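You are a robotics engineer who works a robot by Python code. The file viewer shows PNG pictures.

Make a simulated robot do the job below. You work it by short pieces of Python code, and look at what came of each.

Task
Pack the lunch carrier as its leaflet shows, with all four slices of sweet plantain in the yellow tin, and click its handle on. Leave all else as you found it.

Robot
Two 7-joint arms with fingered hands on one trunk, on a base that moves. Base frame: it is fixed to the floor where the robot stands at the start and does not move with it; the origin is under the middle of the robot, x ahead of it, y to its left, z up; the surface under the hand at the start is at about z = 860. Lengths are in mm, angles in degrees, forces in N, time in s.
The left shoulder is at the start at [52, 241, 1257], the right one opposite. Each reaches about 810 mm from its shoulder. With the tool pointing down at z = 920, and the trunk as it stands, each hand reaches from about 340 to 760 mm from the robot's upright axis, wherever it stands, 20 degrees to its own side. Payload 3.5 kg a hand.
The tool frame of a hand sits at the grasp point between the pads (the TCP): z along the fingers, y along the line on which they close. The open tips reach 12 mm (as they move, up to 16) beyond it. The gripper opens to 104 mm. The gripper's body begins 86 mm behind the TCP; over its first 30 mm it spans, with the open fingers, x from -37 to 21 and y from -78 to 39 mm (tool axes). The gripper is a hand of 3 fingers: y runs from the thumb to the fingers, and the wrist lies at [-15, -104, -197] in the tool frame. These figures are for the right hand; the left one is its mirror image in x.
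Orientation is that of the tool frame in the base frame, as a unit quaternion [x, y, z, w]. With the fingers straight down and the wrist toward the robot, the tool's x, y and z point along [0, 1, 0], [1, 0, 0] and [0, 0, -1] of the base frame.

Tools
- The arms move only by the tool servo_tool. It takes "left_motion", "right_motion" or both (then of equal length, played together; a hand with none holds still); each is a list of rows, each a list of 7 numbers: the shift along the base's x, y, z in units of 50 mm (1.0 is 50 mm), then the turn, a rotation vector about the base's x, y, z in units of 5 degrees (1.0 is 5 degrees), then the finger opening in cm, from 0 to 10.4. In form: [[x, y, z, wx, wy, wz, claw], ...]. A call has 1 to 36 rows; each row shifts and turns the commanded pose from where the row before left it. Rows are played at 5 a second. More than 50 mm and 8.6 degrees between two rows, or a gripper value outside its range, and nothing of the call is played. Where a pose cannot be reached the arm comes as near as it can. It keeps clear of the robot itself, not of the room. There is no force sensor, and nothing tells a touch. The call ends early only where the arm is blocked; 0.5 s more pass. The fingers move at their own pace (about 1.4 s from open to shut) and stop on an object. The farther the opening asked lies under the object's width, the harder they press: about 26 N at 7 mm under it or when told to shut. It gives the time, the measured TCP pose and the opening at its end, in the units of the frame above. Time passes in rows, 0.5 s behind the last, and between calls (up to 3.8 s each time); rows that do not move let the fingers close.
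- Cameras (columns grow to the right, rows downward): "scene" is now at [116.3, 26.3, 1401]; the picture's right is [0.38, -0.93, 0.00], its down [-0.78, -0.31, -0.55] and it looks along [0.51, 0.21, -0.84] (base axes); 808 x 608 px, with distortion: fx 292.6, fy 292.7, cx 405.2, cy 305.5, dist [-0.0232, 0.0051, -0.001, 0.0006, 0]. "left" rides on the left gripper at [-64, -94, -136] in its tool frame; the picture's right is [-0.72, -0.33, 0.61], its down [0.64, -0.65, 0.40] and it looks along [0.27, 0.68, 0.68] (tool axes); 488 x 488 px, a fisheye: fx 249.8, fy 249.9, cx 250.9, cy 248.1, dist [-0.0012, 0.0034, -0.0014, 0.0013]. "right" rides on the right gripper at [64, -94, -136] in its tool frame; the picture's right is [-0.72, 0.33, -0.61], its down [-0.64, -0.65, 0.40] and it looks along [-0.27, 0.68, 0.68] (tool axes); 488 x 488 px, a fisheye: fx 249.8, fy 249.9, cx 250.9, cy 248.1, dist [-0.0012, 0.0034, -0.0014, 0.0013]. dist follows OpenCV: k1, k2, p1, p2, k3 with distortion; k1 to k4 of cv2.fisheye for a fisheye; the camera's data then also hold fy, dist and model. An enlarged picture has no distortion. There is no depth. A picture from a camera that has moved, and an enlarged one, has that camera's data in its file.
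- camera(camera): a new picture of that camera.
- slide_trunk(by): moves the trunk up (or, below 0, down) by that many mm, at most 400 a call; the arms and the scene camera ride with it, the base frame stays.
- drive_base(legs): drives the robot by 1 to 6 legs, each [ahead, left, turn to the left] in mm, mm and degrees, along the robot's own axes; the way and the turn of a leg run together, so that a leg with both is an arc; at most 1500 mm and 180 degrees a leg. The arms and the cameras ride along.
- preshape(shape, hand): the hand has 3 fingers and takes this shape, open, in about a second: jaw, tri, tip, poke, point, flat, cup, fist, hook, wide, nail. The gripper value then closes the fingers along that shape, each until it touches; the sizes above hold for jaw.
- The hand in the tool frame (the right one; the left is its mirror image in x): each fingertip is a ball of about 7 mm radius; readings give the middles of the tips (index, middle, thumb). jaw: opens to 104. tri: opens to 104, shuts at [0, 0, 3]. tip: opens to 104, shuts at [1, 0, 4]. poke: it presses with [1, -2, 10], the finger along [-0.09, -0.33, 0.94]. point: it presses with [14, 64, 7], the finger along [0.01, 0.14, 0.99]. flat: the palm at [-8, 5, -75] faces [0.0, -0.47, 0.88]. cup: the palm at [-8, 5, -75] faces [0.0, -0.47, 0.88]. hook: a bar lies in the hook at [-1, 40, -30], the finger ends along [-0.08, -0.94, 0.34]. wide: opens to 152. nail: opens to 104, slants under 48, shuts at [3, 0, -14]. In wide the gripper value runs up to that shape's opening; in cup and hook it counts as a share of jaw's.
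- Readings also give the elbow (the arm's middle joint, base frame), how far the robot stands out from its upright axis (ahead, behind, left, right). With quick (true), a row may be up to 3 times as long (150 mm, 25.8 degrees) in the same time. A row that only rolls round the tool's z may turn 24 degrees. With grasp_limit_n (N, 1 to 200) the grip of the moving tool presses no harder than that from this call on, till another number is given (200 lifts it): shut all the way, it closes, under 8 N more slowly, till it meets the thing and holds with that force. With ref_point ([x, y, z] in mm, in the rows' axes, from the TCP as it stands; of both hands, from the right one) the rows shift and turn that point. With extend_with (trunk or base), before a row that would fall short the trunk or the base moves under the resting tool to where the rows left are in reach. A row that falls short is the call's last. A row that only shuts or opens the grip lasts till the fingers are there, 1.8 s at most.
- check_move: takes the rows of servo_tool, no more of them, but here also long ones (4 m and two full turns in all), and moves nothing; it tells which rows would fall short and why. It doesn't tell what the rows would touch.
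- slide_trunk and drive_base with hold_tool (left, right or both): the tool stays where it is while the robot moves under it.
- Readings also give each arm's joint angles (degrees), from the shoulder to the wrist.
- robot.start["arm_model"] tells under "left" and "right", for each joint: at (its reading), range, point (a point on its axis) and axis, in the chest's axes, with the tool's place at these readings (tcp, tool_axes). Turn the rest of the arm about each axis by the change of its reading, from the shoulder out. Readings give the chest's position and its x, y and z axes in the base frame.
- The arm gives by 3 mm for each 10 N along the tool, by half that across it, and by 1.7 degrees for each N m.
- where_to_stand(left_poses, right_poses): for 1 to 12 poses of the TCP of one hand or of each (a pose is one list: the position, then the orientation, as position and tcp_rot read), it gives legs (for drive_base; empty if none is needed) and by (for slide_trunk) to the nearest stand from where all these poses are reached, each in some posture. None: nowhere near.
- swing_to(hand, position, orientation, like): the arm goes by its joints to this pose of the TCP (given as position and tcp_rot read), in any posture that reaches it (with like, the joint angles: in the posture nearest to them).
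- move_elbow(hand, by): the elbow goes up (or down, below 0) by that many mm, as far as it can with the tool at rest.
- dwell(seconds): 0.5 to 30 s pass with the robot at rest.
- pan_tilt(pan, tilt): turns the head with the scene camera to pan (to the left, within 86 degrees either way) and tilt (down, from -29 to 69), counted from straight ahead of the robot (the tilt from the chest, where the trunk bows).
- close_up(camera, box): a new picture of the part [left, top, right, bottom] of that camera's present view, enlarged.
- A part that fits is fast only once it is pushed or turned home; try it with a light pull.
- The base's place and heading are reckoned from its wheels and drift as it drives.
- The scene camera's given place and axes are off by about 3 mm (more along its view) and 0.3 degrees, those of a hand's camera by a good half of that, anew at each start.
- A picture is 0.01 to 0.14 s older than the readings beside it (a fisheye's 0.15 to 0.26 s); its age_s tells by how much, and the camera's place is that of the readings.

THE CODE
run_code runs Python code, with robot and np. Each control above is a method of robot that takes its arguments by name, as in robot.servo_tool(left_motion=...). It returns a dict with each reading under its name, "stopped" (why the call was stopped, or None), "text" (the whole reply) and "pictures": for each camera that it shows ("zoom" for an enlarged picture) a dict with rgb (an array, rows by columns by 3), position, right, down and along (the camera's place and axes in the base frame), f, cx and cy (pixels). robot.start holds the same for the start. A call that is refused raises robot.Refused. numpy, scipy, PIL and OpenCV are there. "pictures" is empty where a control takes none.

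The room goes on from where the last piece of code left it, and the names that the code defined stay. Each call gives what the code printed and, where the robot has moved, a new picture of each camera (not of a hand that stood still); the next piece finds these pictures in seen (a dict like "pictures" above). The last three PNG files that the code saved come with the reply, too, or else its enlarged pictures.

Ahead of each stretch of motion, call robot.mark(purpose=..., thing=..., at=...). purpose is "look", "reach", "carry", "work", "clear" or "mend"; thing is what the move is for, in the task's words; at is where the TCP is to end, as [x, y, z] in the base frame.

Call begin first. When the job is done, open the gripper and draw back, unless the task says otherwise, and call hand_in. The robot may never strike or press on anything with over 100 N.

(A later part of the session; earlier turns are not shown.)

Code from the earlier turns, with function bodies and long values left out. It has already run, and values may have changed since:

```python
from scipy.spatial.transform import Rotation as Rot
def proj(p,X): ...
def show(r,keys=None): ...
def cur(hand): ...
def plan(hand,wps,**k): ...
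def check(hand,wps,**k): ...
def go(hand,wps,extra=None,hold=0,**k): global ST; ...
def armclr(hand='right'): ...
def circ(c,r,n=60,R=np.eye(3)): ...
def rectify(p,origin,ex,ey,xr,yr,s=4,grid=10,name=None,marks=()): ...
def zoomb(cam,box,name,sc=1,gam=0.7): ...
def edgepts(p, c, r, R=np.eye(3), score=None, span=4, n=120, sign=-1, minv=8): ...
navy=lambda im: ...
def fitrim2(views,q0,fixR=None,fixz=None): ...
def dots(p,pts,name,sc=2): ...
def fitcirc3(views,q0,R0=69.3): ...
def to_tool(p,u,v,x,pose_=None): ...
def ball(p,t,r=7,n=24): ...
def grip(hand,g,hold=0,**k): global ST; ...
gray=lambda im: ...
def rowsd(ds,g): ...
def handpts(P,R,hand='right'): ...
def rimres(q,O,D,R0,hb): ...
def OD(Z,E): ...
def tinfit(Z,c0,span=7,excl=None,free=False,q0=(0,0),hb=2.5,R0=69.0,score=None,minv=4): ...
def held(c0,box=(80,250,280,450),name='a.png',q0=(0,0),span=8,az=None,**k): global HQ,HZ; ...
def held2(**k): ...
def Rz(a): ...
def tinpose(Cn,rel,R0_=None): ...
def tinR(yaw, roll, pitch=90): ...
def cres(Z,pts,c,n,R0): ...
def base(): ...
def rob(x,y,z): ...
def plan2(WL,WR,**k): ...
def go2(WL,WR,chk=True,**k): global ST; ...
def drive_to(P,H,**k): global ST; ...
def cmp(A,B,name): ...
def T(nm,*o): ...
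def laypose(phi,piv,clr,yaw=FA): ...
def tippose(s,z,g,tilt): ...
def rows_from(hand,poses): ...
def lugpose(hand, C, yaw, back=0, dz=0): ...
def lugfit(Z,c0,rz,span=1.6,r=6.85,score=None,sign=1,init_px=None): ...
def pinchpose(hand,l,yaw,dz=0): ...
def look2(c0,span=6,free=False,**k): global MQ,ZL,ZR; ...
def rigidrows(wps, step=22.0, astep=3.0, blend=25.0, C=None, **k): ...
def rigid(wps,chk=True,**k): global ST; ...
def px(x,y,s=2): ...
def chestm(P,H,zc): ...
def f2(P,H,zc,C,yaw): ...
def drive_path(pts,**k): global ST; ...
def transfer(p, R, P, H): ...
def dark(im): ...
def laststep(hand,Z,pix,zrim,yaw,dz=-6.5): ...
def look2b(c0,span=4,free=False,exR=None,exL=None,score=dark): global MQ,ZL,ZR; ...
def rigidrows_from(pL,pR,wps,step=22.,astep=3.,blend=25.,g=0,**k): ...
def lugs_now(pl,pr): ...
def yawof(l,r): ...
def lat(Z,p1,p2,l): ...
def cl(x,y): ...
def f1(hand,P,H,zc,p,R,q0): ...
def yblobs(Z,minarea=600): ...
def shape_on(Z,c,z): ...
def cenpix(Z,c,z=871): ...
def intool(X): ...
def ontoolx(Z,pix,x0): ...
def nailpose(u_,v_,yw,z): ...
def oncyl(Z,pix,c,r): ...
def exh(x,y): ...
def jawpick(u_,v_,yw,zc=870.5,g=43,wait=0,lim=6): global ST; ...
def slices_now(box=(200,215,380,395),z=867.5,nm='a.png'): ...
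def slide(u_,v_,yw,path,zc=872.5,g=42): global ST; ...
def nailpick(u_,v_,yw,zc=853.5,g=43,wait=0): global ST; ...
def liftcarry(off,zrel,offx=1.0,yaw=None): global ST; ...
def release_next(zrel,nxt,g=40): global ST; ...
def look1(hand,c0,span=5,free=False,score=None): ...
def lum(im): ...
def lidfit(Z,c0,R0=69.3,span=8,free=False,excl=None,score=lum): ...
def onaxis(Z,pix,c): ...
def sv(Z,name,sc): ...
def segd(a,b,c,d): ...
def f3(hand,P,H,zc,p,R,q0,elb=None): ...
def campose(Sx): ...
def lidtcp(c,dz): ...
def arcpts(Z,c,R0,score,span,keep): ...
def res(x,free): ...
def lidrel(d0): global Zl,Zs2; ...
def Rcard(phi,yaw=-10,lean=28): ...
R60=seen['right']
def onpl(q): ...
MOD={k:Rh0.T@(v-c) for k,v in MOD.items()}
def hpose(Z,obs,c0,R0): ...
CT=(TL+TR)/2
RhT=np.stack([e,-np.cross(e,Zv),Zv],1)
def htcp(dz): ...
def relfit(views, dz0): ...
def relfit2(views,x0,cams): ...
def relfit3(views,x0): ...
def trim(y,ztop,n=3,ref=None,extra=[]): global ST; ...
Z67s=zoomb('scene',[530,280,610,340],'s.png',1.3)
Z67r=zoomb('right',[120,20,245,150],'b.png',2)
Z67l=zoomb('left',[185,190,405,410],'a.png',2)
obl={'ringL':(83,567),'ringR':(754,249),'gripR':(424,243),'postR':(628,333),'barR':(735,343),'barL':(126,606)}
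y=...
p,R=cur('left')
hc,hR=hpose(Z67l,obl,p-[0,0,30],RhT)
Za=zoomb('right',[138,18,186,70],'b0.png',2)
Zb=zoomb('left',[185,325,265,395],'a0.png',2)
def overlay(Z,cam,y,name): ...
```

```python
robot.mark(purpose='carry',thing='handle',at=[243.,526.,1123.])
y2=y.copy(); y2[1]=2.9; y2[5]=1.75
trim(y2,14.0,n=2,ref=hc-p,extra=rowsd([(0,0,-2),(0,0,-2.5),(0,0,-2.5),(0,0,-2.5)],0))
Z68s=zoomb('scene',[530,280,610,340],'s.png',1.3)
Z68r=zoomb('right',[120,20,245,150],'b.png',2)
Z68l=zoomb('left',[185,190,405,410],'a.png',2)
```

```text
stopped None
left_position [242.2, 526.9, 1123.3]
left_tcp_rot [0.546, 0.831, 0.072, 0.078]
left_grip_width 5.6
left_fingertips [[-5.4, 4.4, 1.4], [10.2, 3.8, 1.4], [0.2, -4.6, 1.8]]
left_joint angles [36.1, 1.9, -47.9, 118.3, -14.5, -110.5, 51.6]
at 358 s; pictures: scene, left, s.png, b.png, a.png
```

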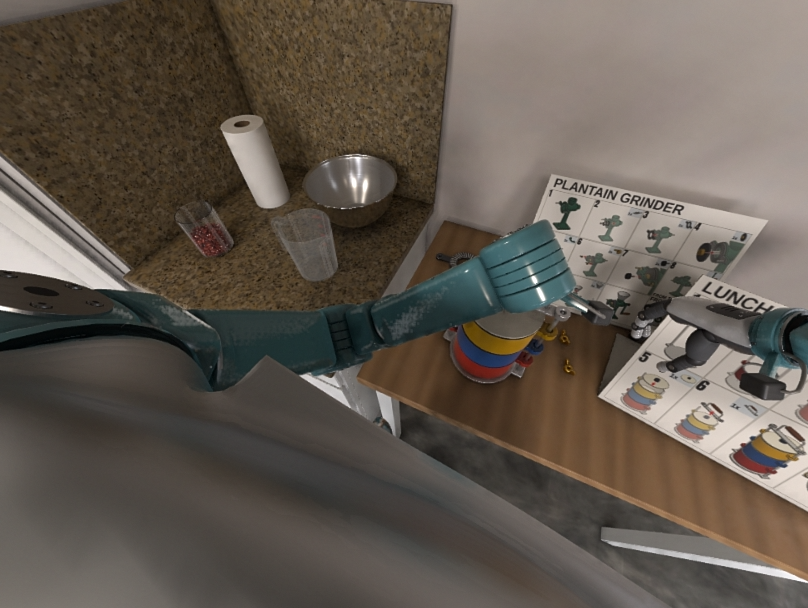

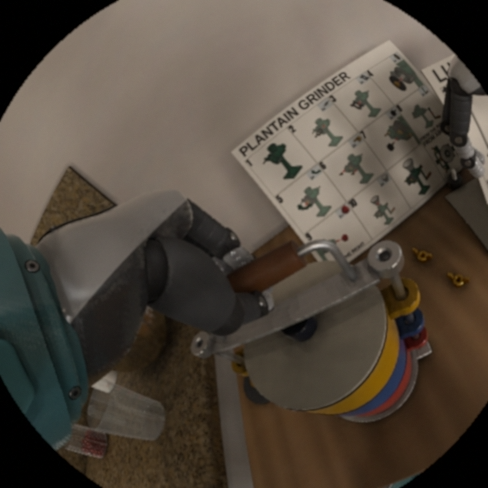

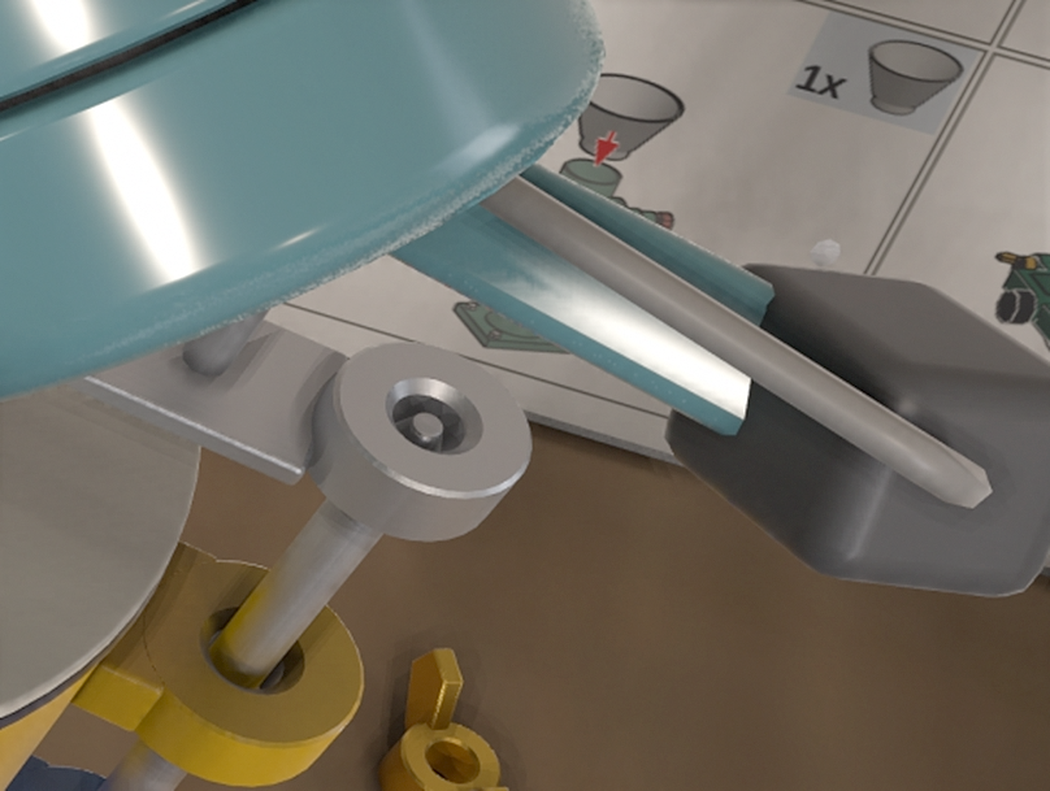

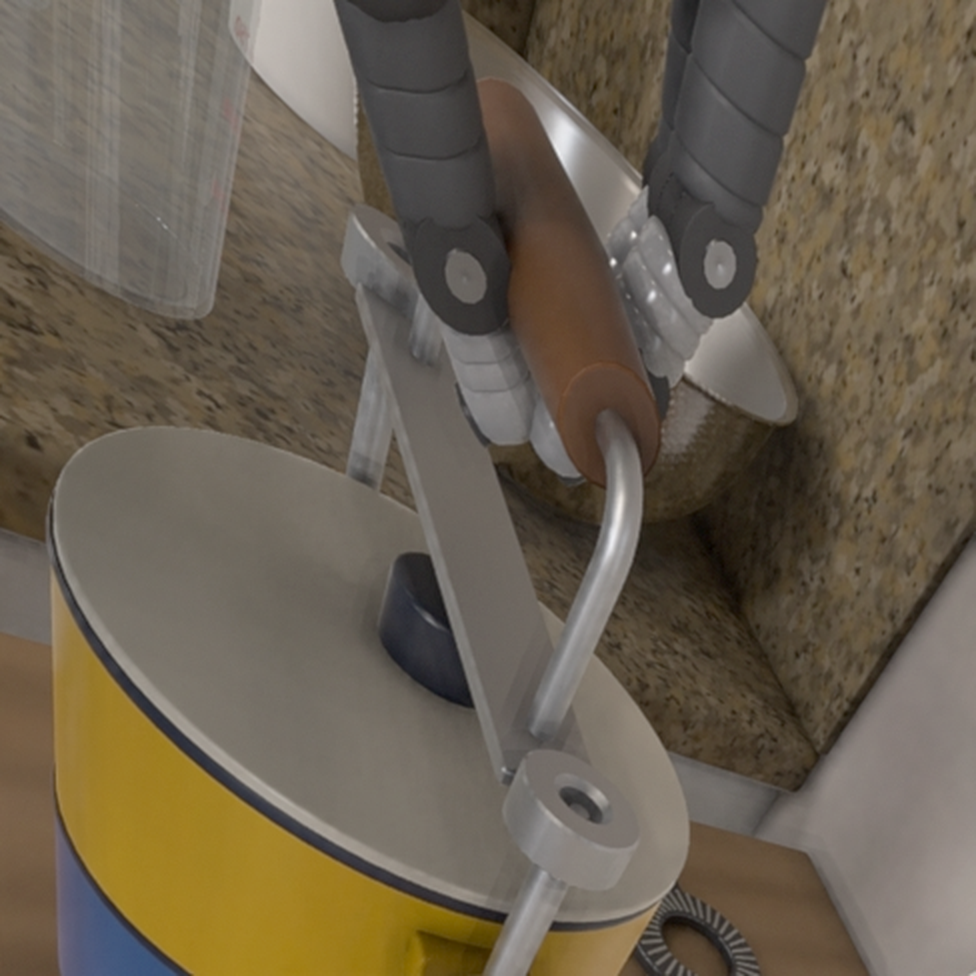

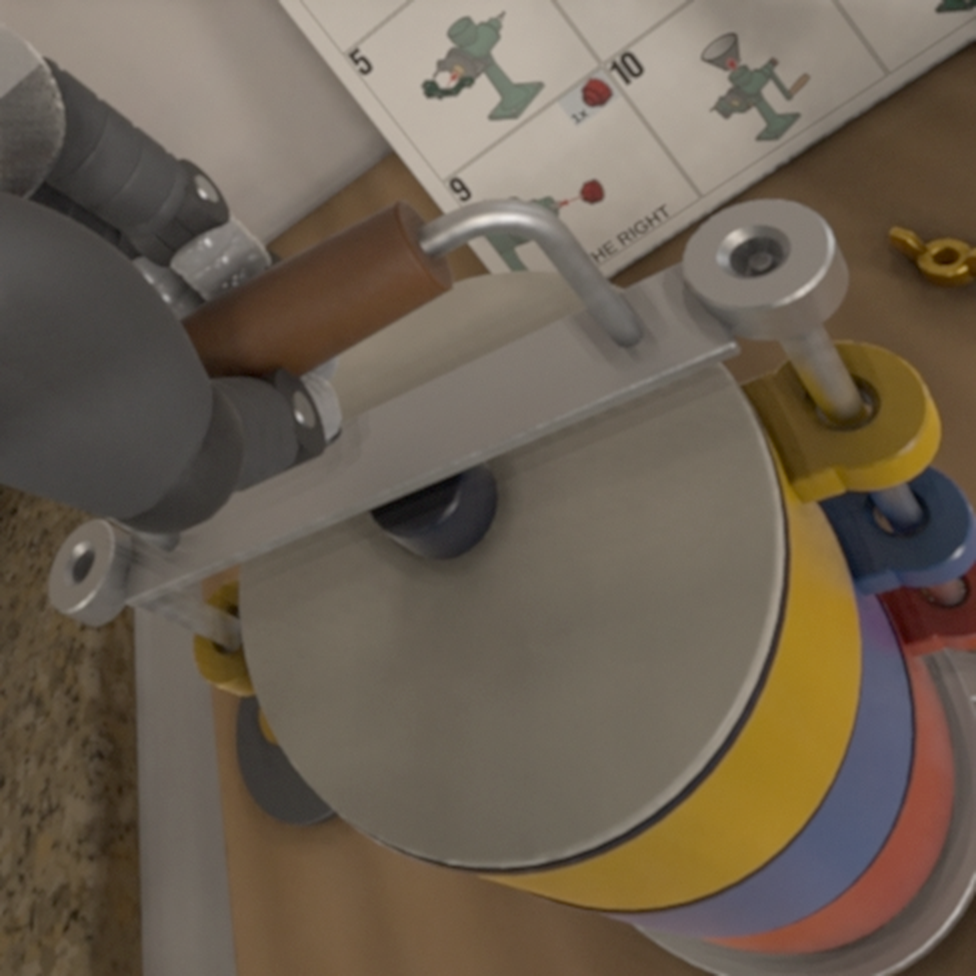

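```python
obl={'ringL':(82,563),'ringR':(755,250),'gripR':(424,244),'postR':(628,334),'barR':(736,345),'barL':(126,602)}
y=relfit3([(Z68l,2,{**obl,'rodL':(175,603),'rodL2':(232,634),'rodR':(803,342),'rodR2':(843,405)}),
 (Z68r,2,{'ringR':(582,802),'gripR':(611,421),'postR':(547,729),'postL':(425,355),'barR':(504,772),'barL':(357,289),'rodL':(366,468),'rodL2':(378,405),'rodR':(548,885),'rodR2':(513,960)}),
 (Z68s,1.3,{'ringR':(434,415),'barR':(300,471),'postR':(205,357),'rodR':(352,520),'rodR2':(250,662)})],[0,0,5,0,0,0])
Za=zoomb('right',[138,22,186,74],'b0.png',2); Zb=zoomb('left',[185,325,245,385],'a0.png',2); overlay(Za,1,y,'b.png')
```

```text
[0.4, -0.4, 4.8, 0.0, -0.0, -0.2, -0.3, 1.3, -1.3, 0.1, -0.8, -0.3, -1.0, -0.1, 0.8, -0.2, 2.3, -0.2] rms 0.31
ringL top [0.53, -0.8, 4.82] bottom [0.54, -0.79, -6.18]
ringR top [0.24, -0.1, 4.72] bottom [0.24, -0.09, -6.28]
at 358 s; pictures: b0.png, a0.png, b.png
```

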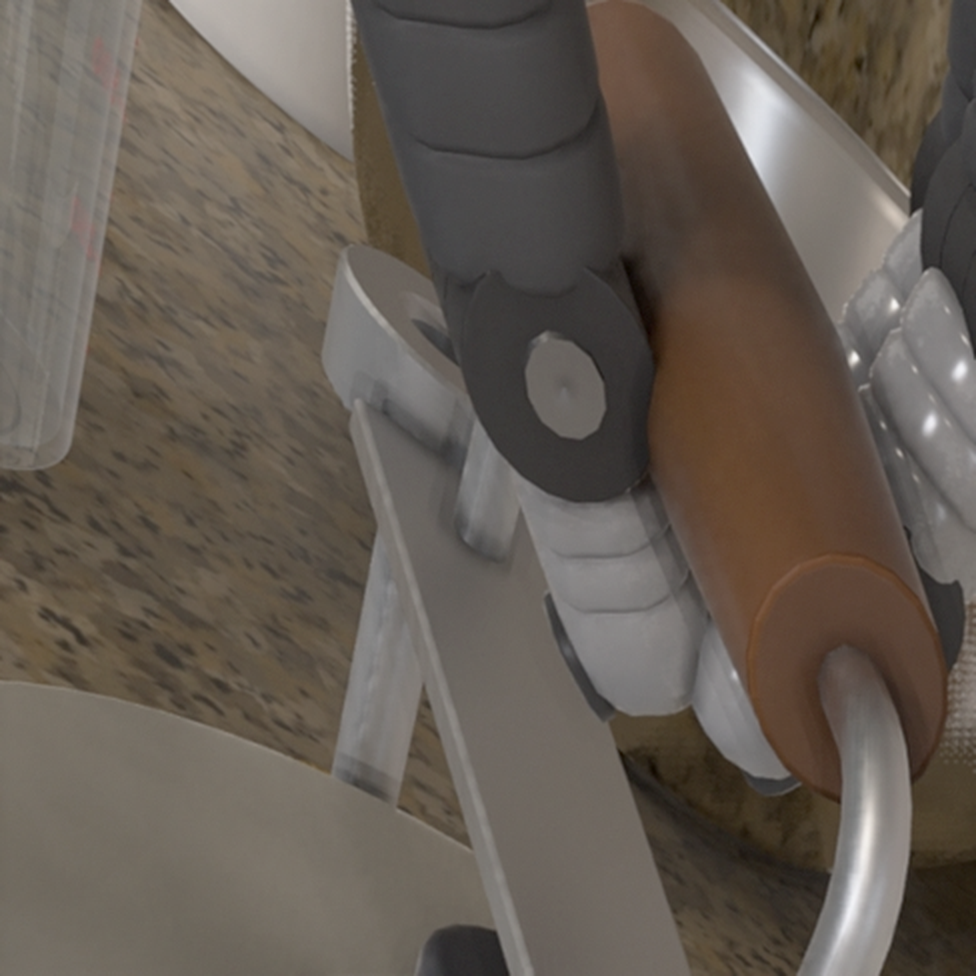

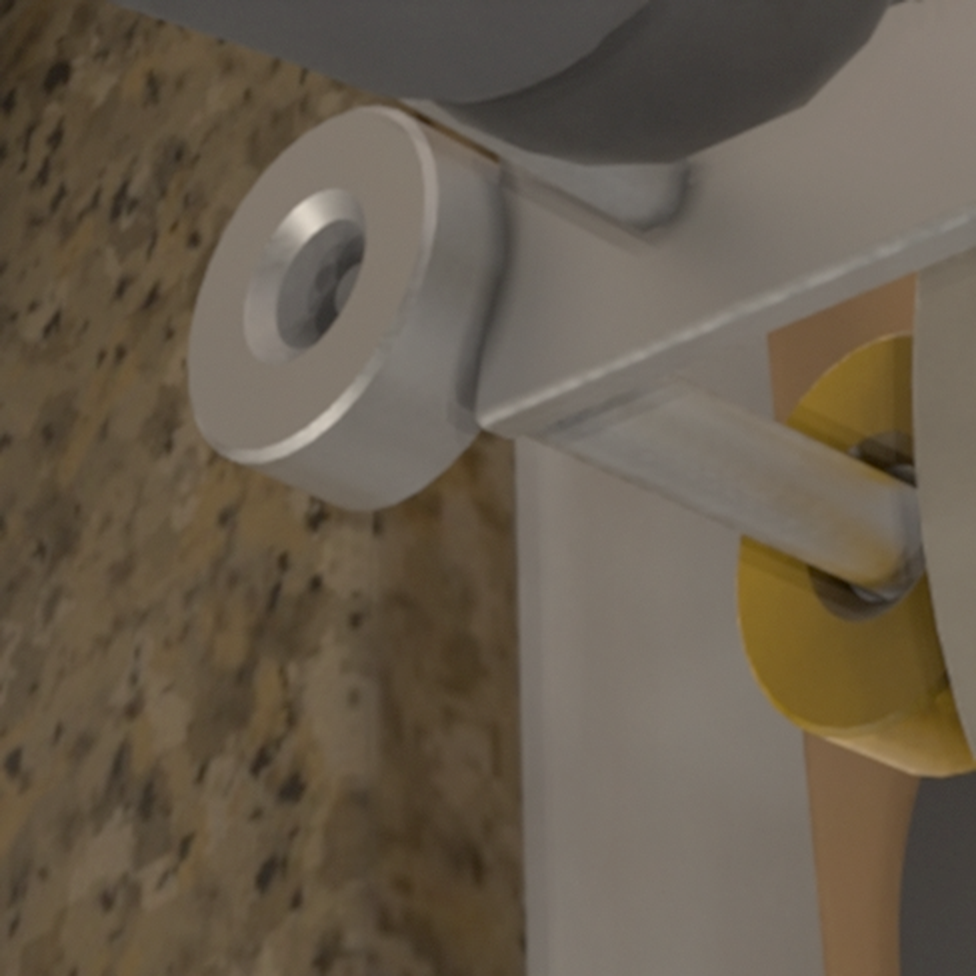

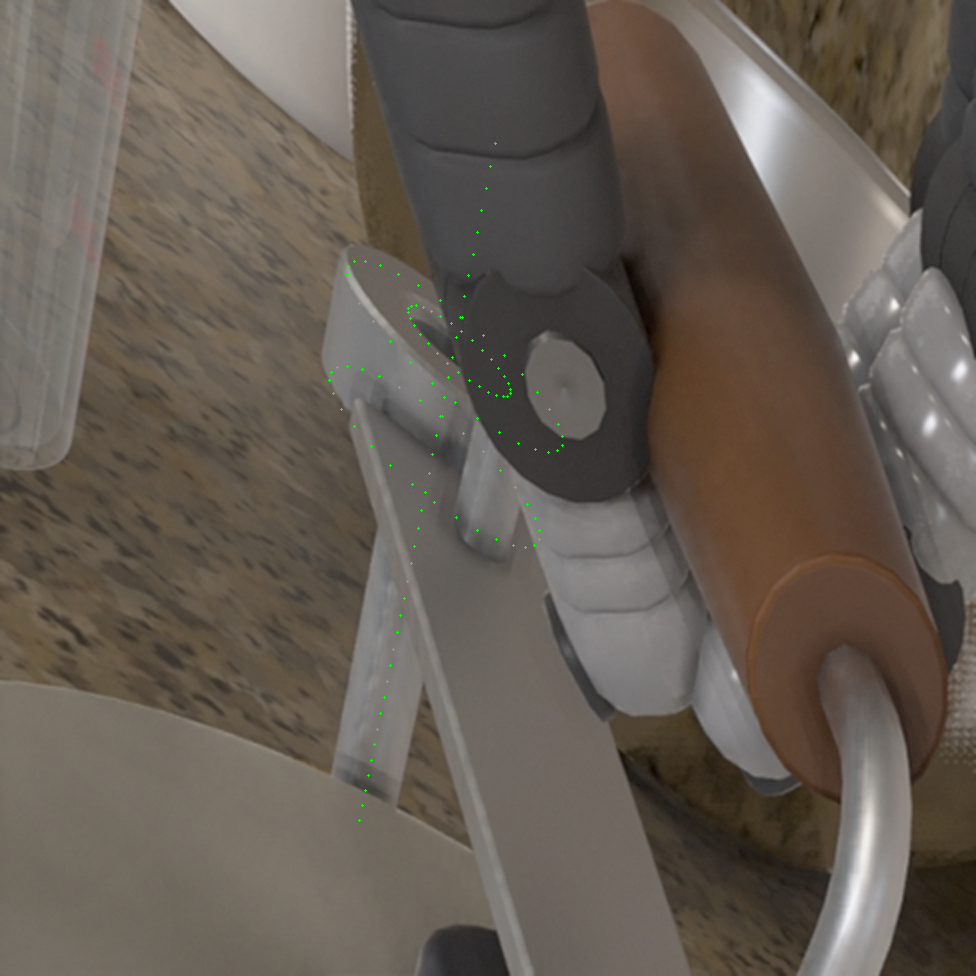

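```python
robot.mark(purpose='work',thing='handle',at=[242.,527.,1108.])
ST=robot.servo_tool(left_motion=rowsd([(0,0,-3.5),(0,0,-4),(0,0,-4),(0,0,-3.5)],0)); show(ST,['left_pos','left_grip','left_finger','left_tcp','left_joint'])
Z69s=zoomb('scene',[520,290,600,350],'s.png',1.3)
Z69r=zoomb('right',[120,20,245,150],'b.png',2)
Z69l=zoomb('left',[185,190,405,410],'a.png',2)
```

```text
stopped None
left_position [242.2, 526.3, 1108.5]
left_tcp_rot [0.546, 0.831, 0.072, 0.078]
left_grip_width 4.9
left_fingertips [[-5.1, 4.7, 2.3], [10.2, 3.8, 1.4], [-0.2, -4.9, 0.8]]
left_joint angles [34.3, 2.7, -48.5, 117.5, -15.1, -108.2, 52.6]
at 360 s; pictures: scene, left, s.png, b.png, a.png
```

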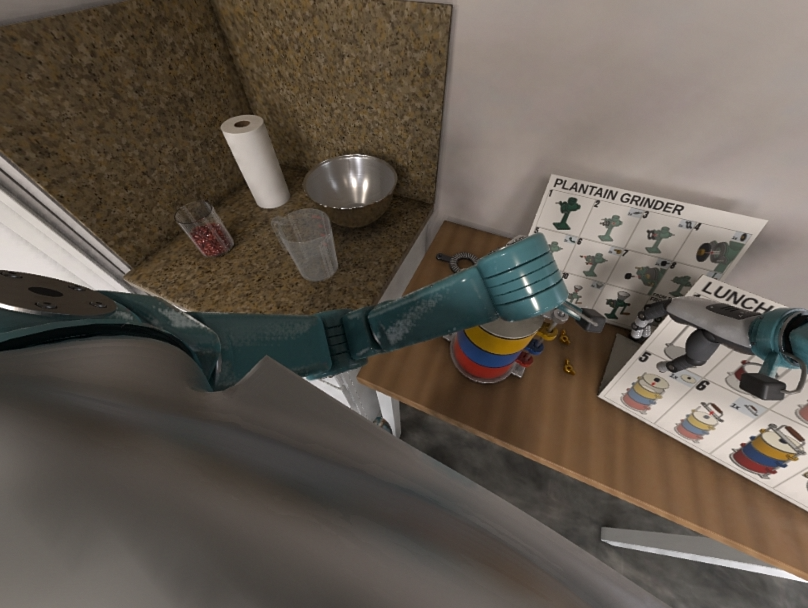

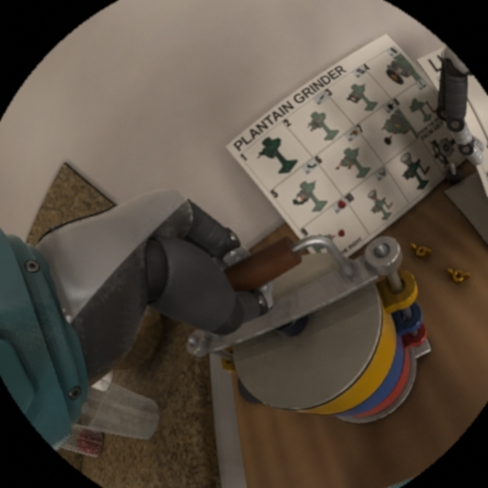

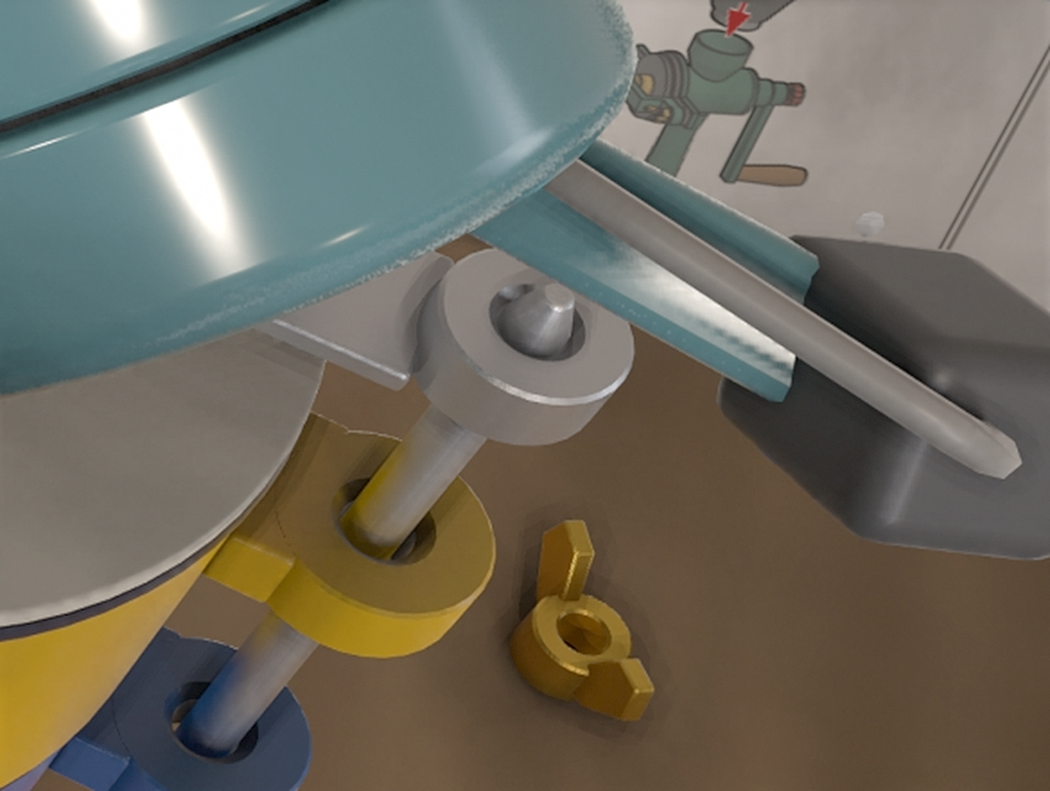

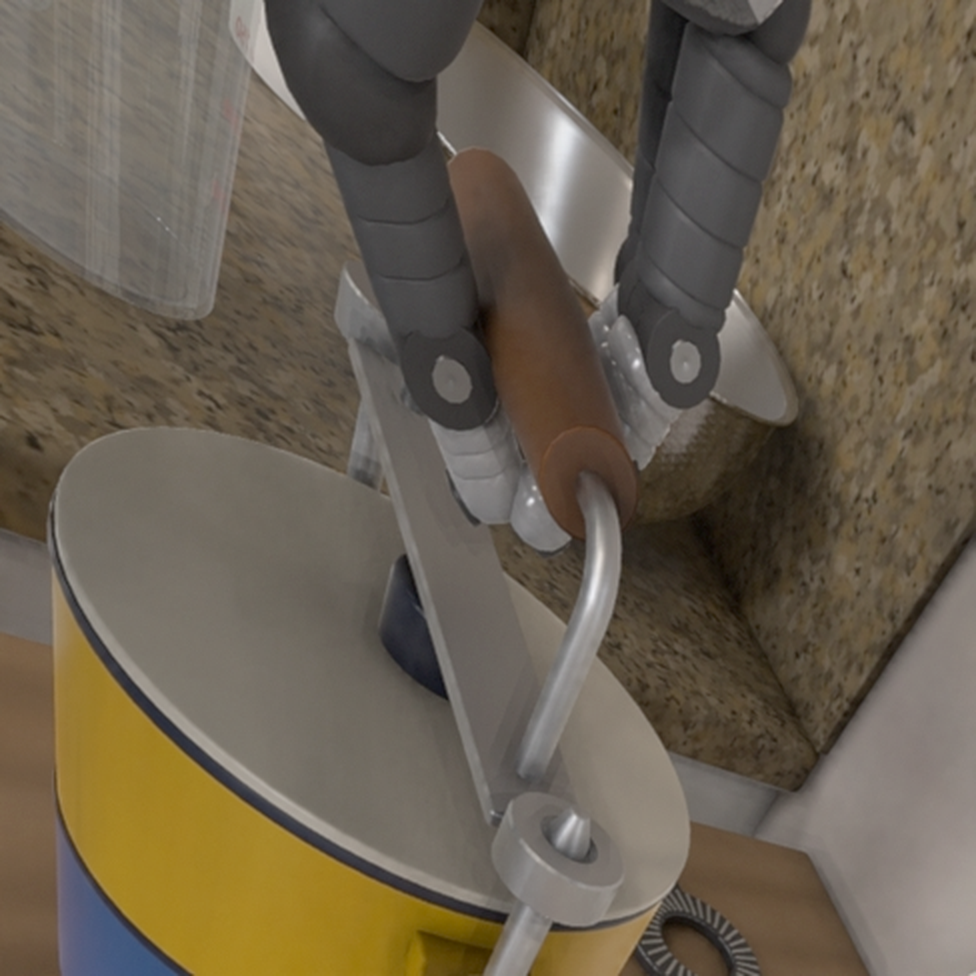

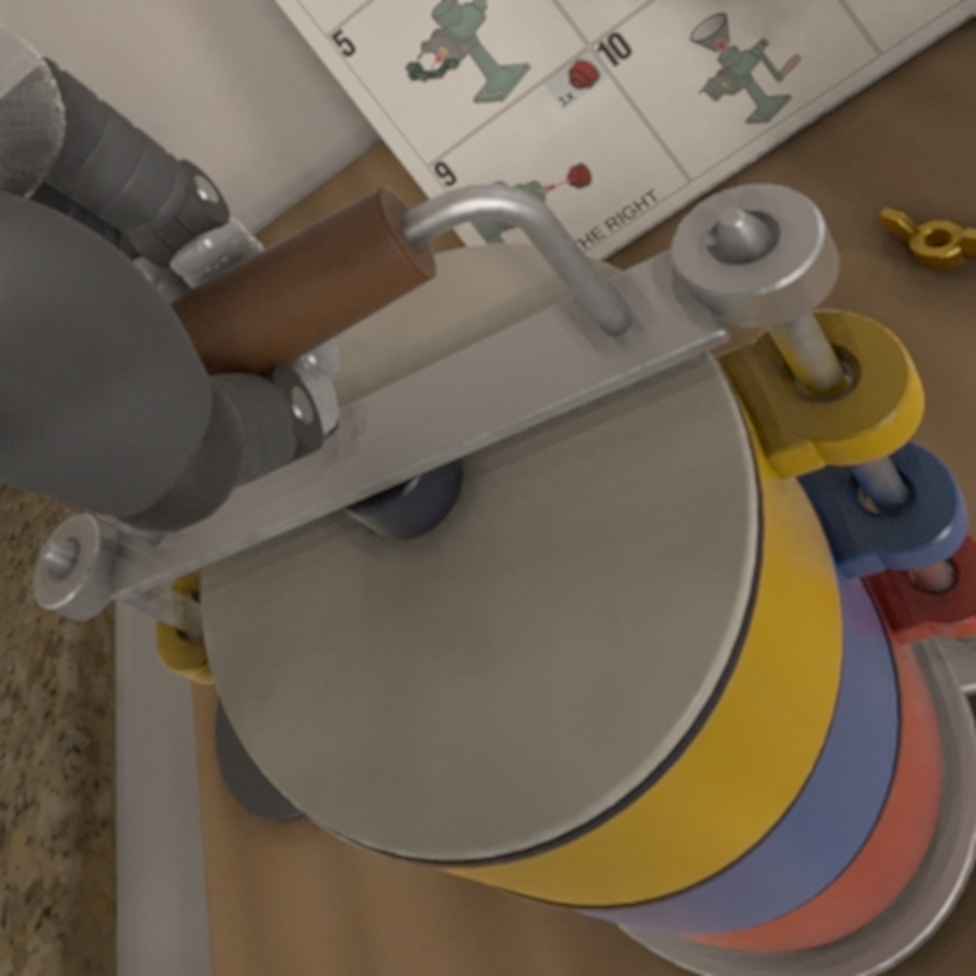

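```python
obl={'ringL':(63,556),'ringR':(743,237),'gripR':(407,229),'postR':(617,323),'barR':(725,334),'barL':(110,594)}
p,R=cur('left'); hc,hR=hpose(Z69l,obl,p-[0,0,30],RhT); print('in tool',R.T@(hc-p),'world',hc)
tips=np.array(ST['left_fingertips'])@R.T+p; print('tips in handle frame',((tips-hc)@hR).round(1))
A=T('tipR',(Z69s,*px(558,296,1.3)),(Z69r,*px(572,815)),(Z69l,*px(732,215))); B=T('ringR',(Z69s,*px(538,320,1.3)),(Z69r,*px(570,838)),(Z69l,*px(743,237))); print(A-B)
Za=zoomb('right',[135,60,185,110],'b.png',2); Zb=zoomb('left',[275,290,345,360],'a.png',2)
```

```text
res [ 0.4 -1.5 -0.7 -0.4  0.4 -0.6 -1.1 -1.8  0.8  2.2  0.1  1.9]
in tool [ 0.8 -4.6 11.3] world [ 240.2  525.6 1096.5]
tips in handle frame [[-3.6 -7.9 11.2]
 [11.2 -3.7 10.9]
 [-0.8  2.6 10.2]]
tipR [ 255.7  439.  1104.3] table [ 375.9  341.8 1104.3] [3.4, 2.7, 1.6]
ringR [ 256.4  439.2 1098.5] table [ 376.6  341.8 1098.5] [3.2, 1.5, 2.1]
[-0.6 -0.2  5.9]
at 360 s; pictures: b.png, a.png
```

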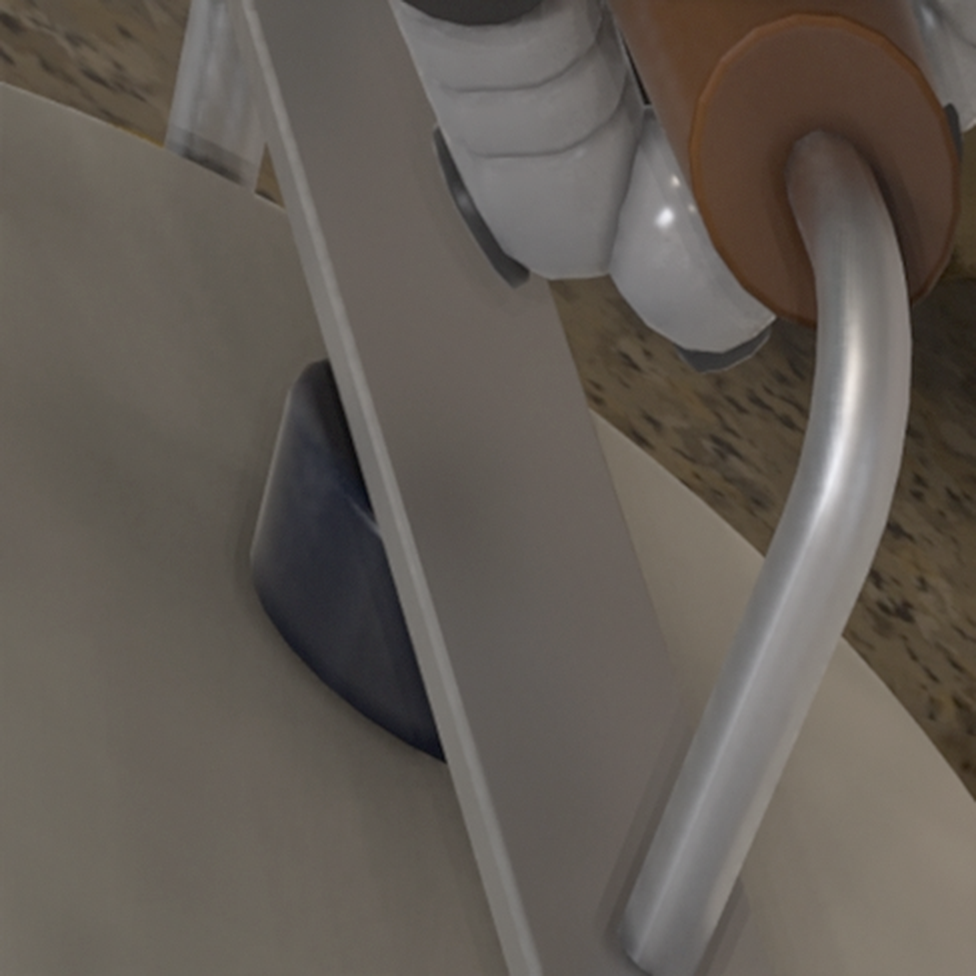

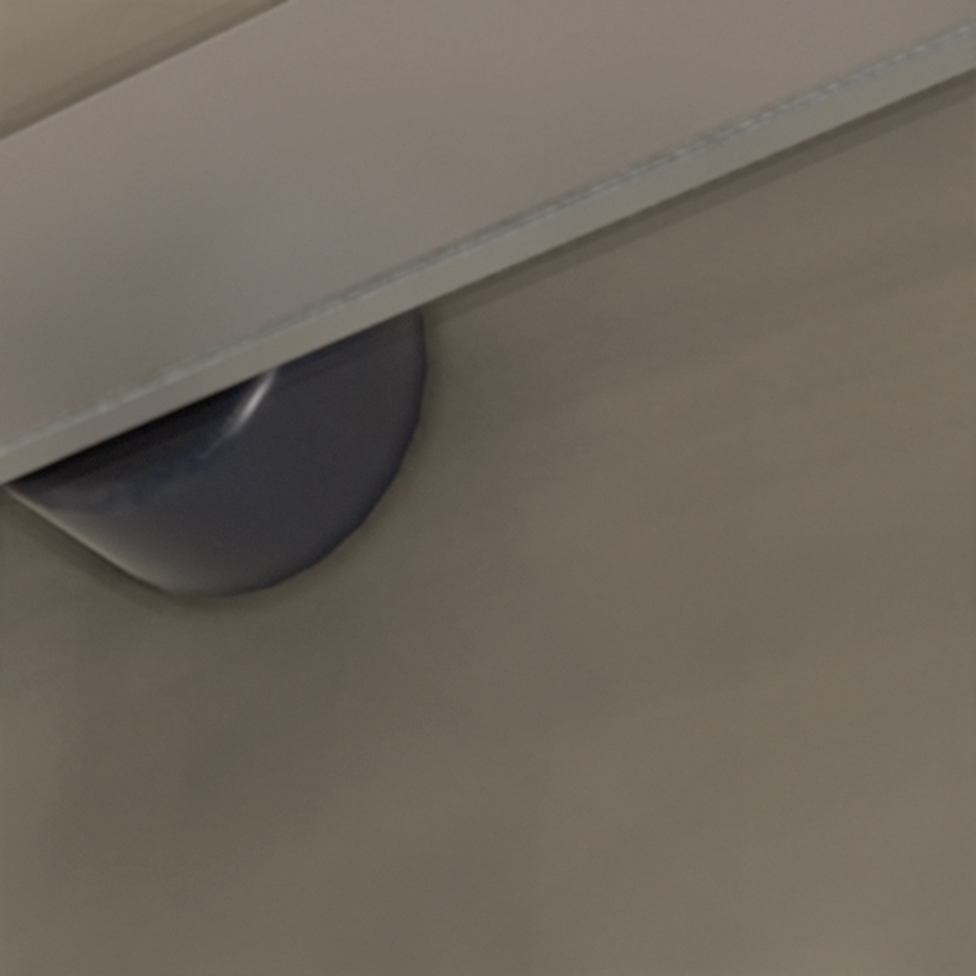

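```python
robot.mark(purpose='work',thing='handle',at=[240.,526.,1090.])
d=RhT@np.array([-1,2.,0])
pz0=cur('left')[0]
ST=robot.servo_tool(left_motion=rowsd([d/2+[0,0,-4],d/2+[0,0,-4],(0,0,-3),(0,0,-3),(0,0,-3),(0,0,-3)],0)); show(ST,['left_pos','left_grip','left_finger','left_tcp','left_joint']); print(cur('left')[0]-pz0)
Z70s=zoomb('scene',[520,290,600,350],'s.png',1.3)
Z70r=zoomb('right',[120,20,245,150],'b.png',2)
Z70l=zoomb('left',[170,180,400,410],'a.png',2)
```

```text
stopped None
left_position [239.7, 524.2, 1097.6]
left_tcp_rot [0.545, 0.831, 0.073, 0.082]
left_grip_width 0.5
left_fingertips [[-5.7, 5.5, 2.3], [10.7, 2.7, 1.6], [0.9, -0.6, 1.7]]
left_joint angles [32.6, 3.2, -49.2, 117.0, -16.0, -105.8, 53.7]
[ -2.5  -2.1 -10.9]
at 361 s; pictures: scene, left, s.png, b.png, a.png
```

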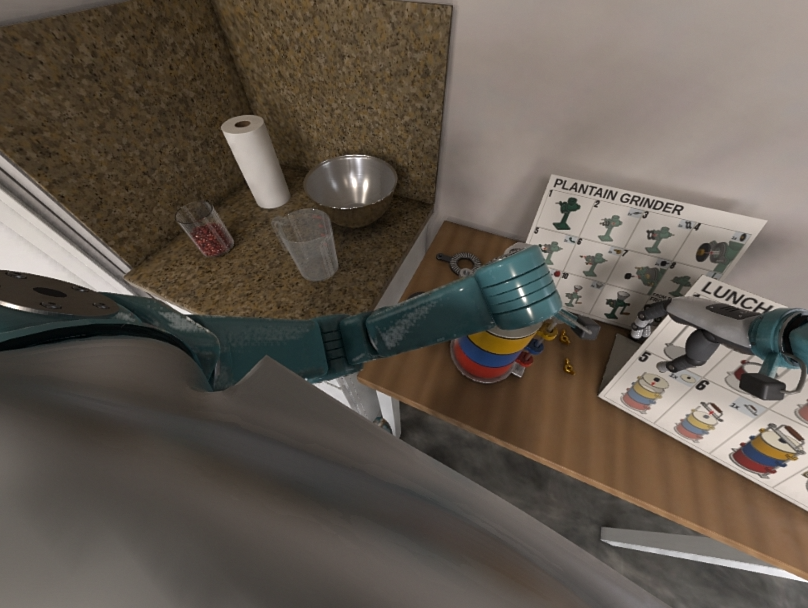

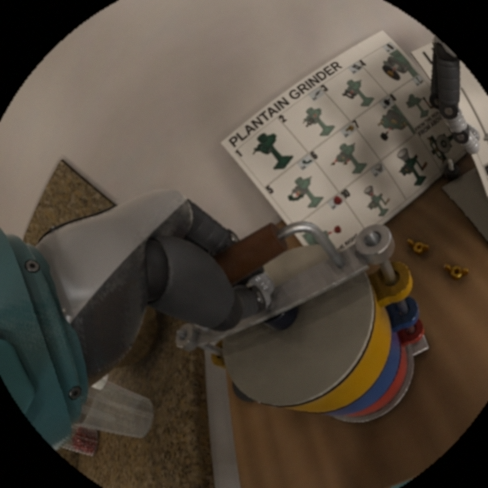

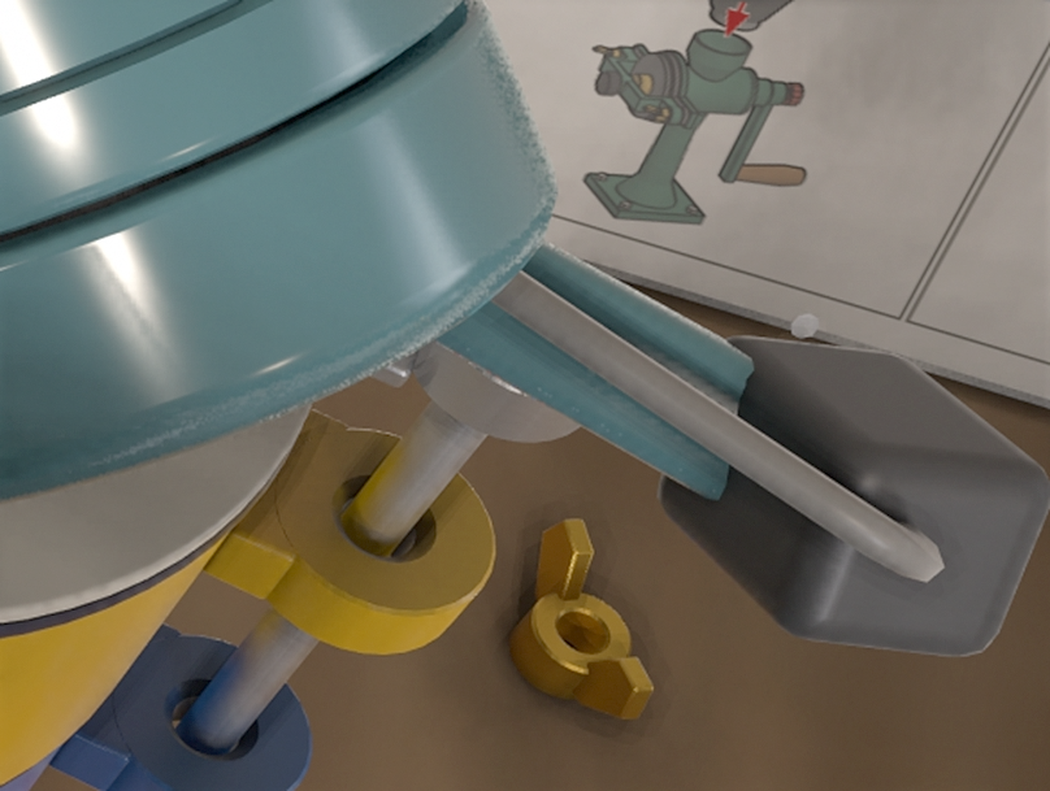

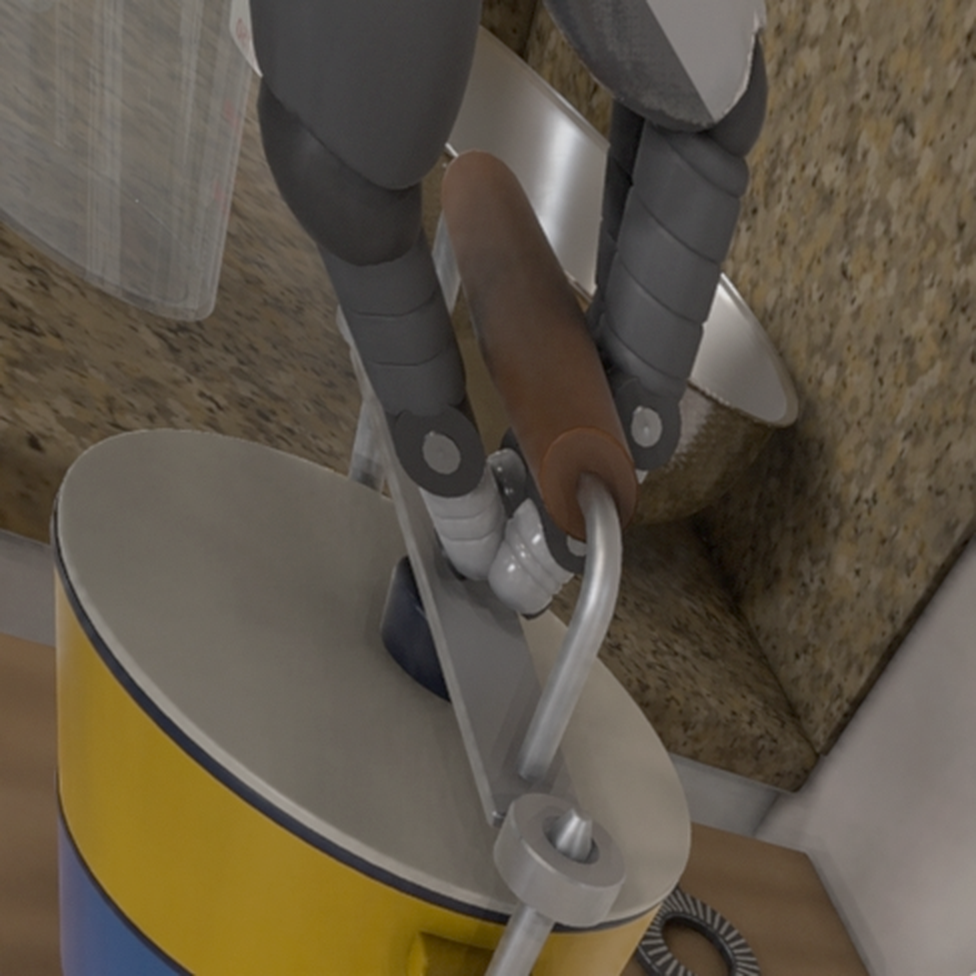

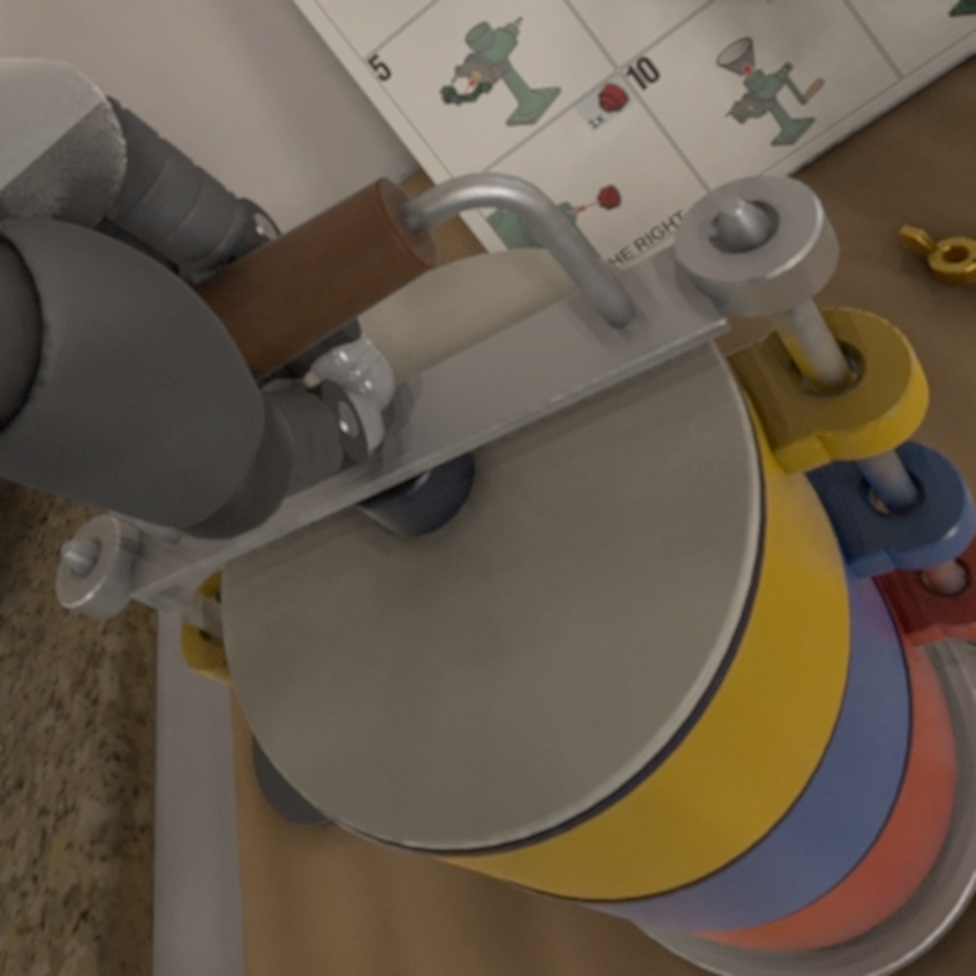

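```python
Zf=zoomb('scene',[725,405,808,490],'s.png',1.3)
print(Zf['rgb'].shape)
sv(R60,'a.png',2)
Rn=robot.camera(camera='right')['pictures']['right']; sv(Rn,'a.png',2)
```

```text
(609, 808, 3)
at 361 s; pictures: s.png, a.png
```

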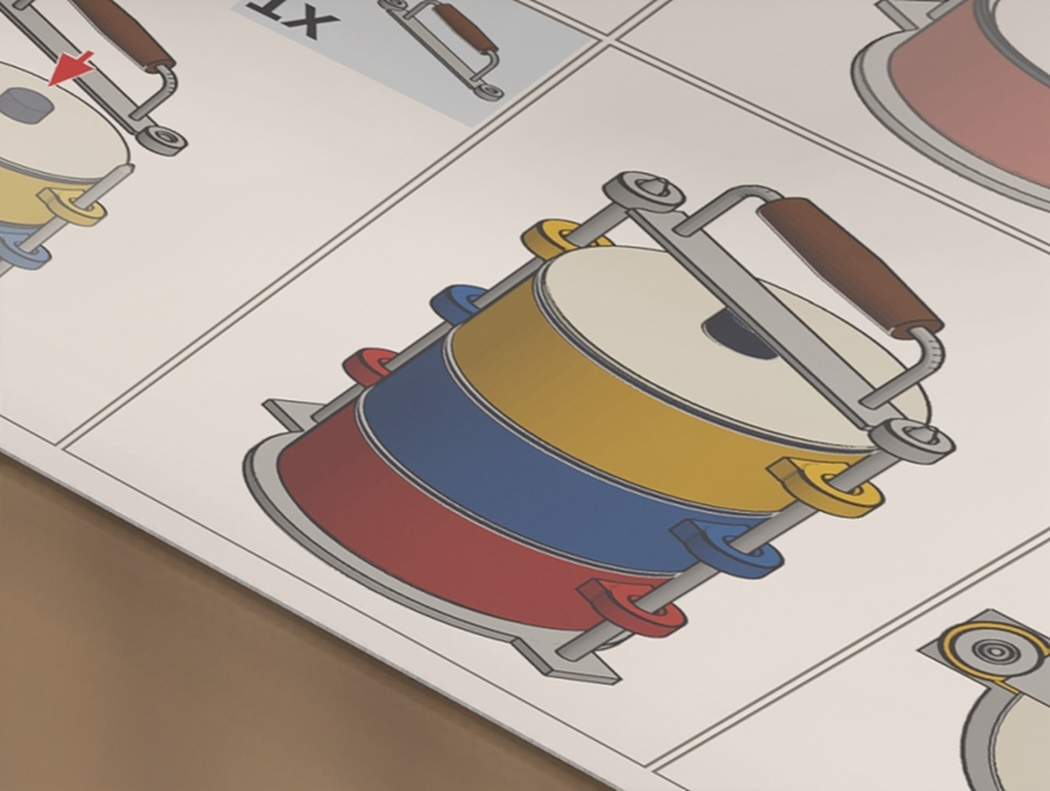

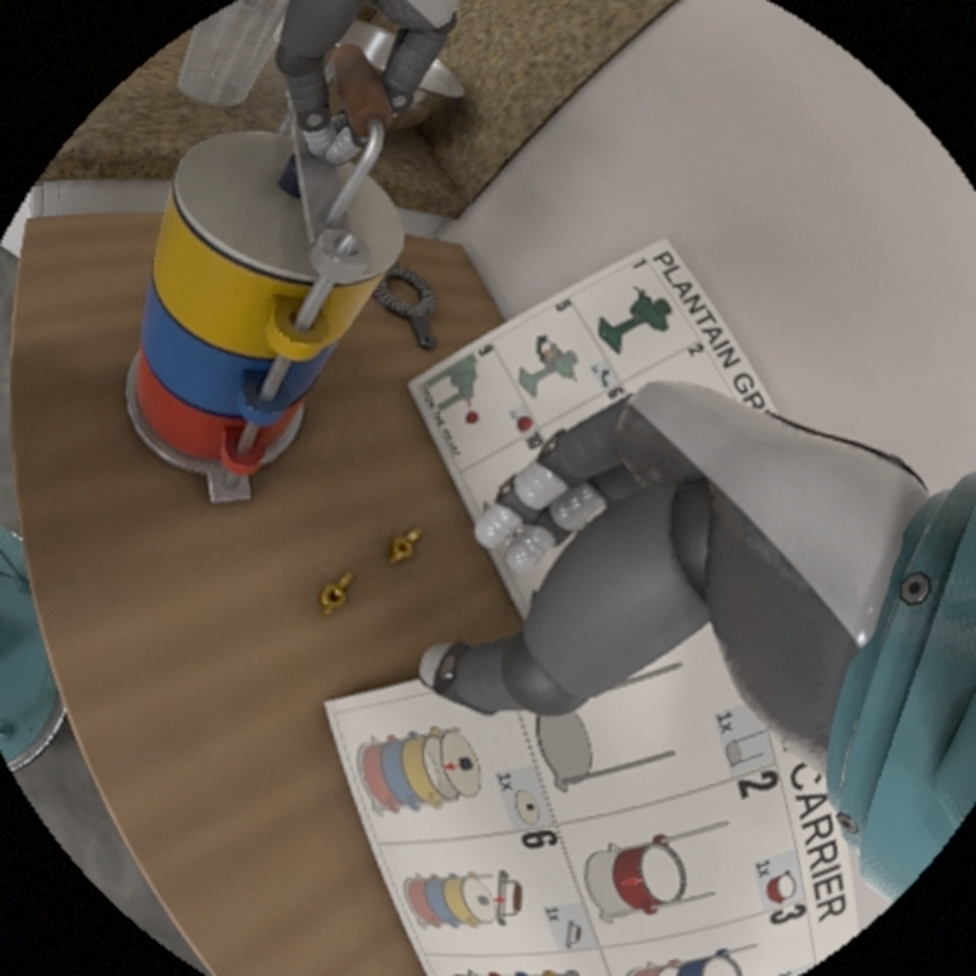

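```python
Zf2=zoomb('scene',[762,440,792,470],'s.png',1.3)
Zr2=zoomb('right',[105,105,205,245],'b.png',2)
```

```text
at 361 s; pictures: s.png, b.png
```

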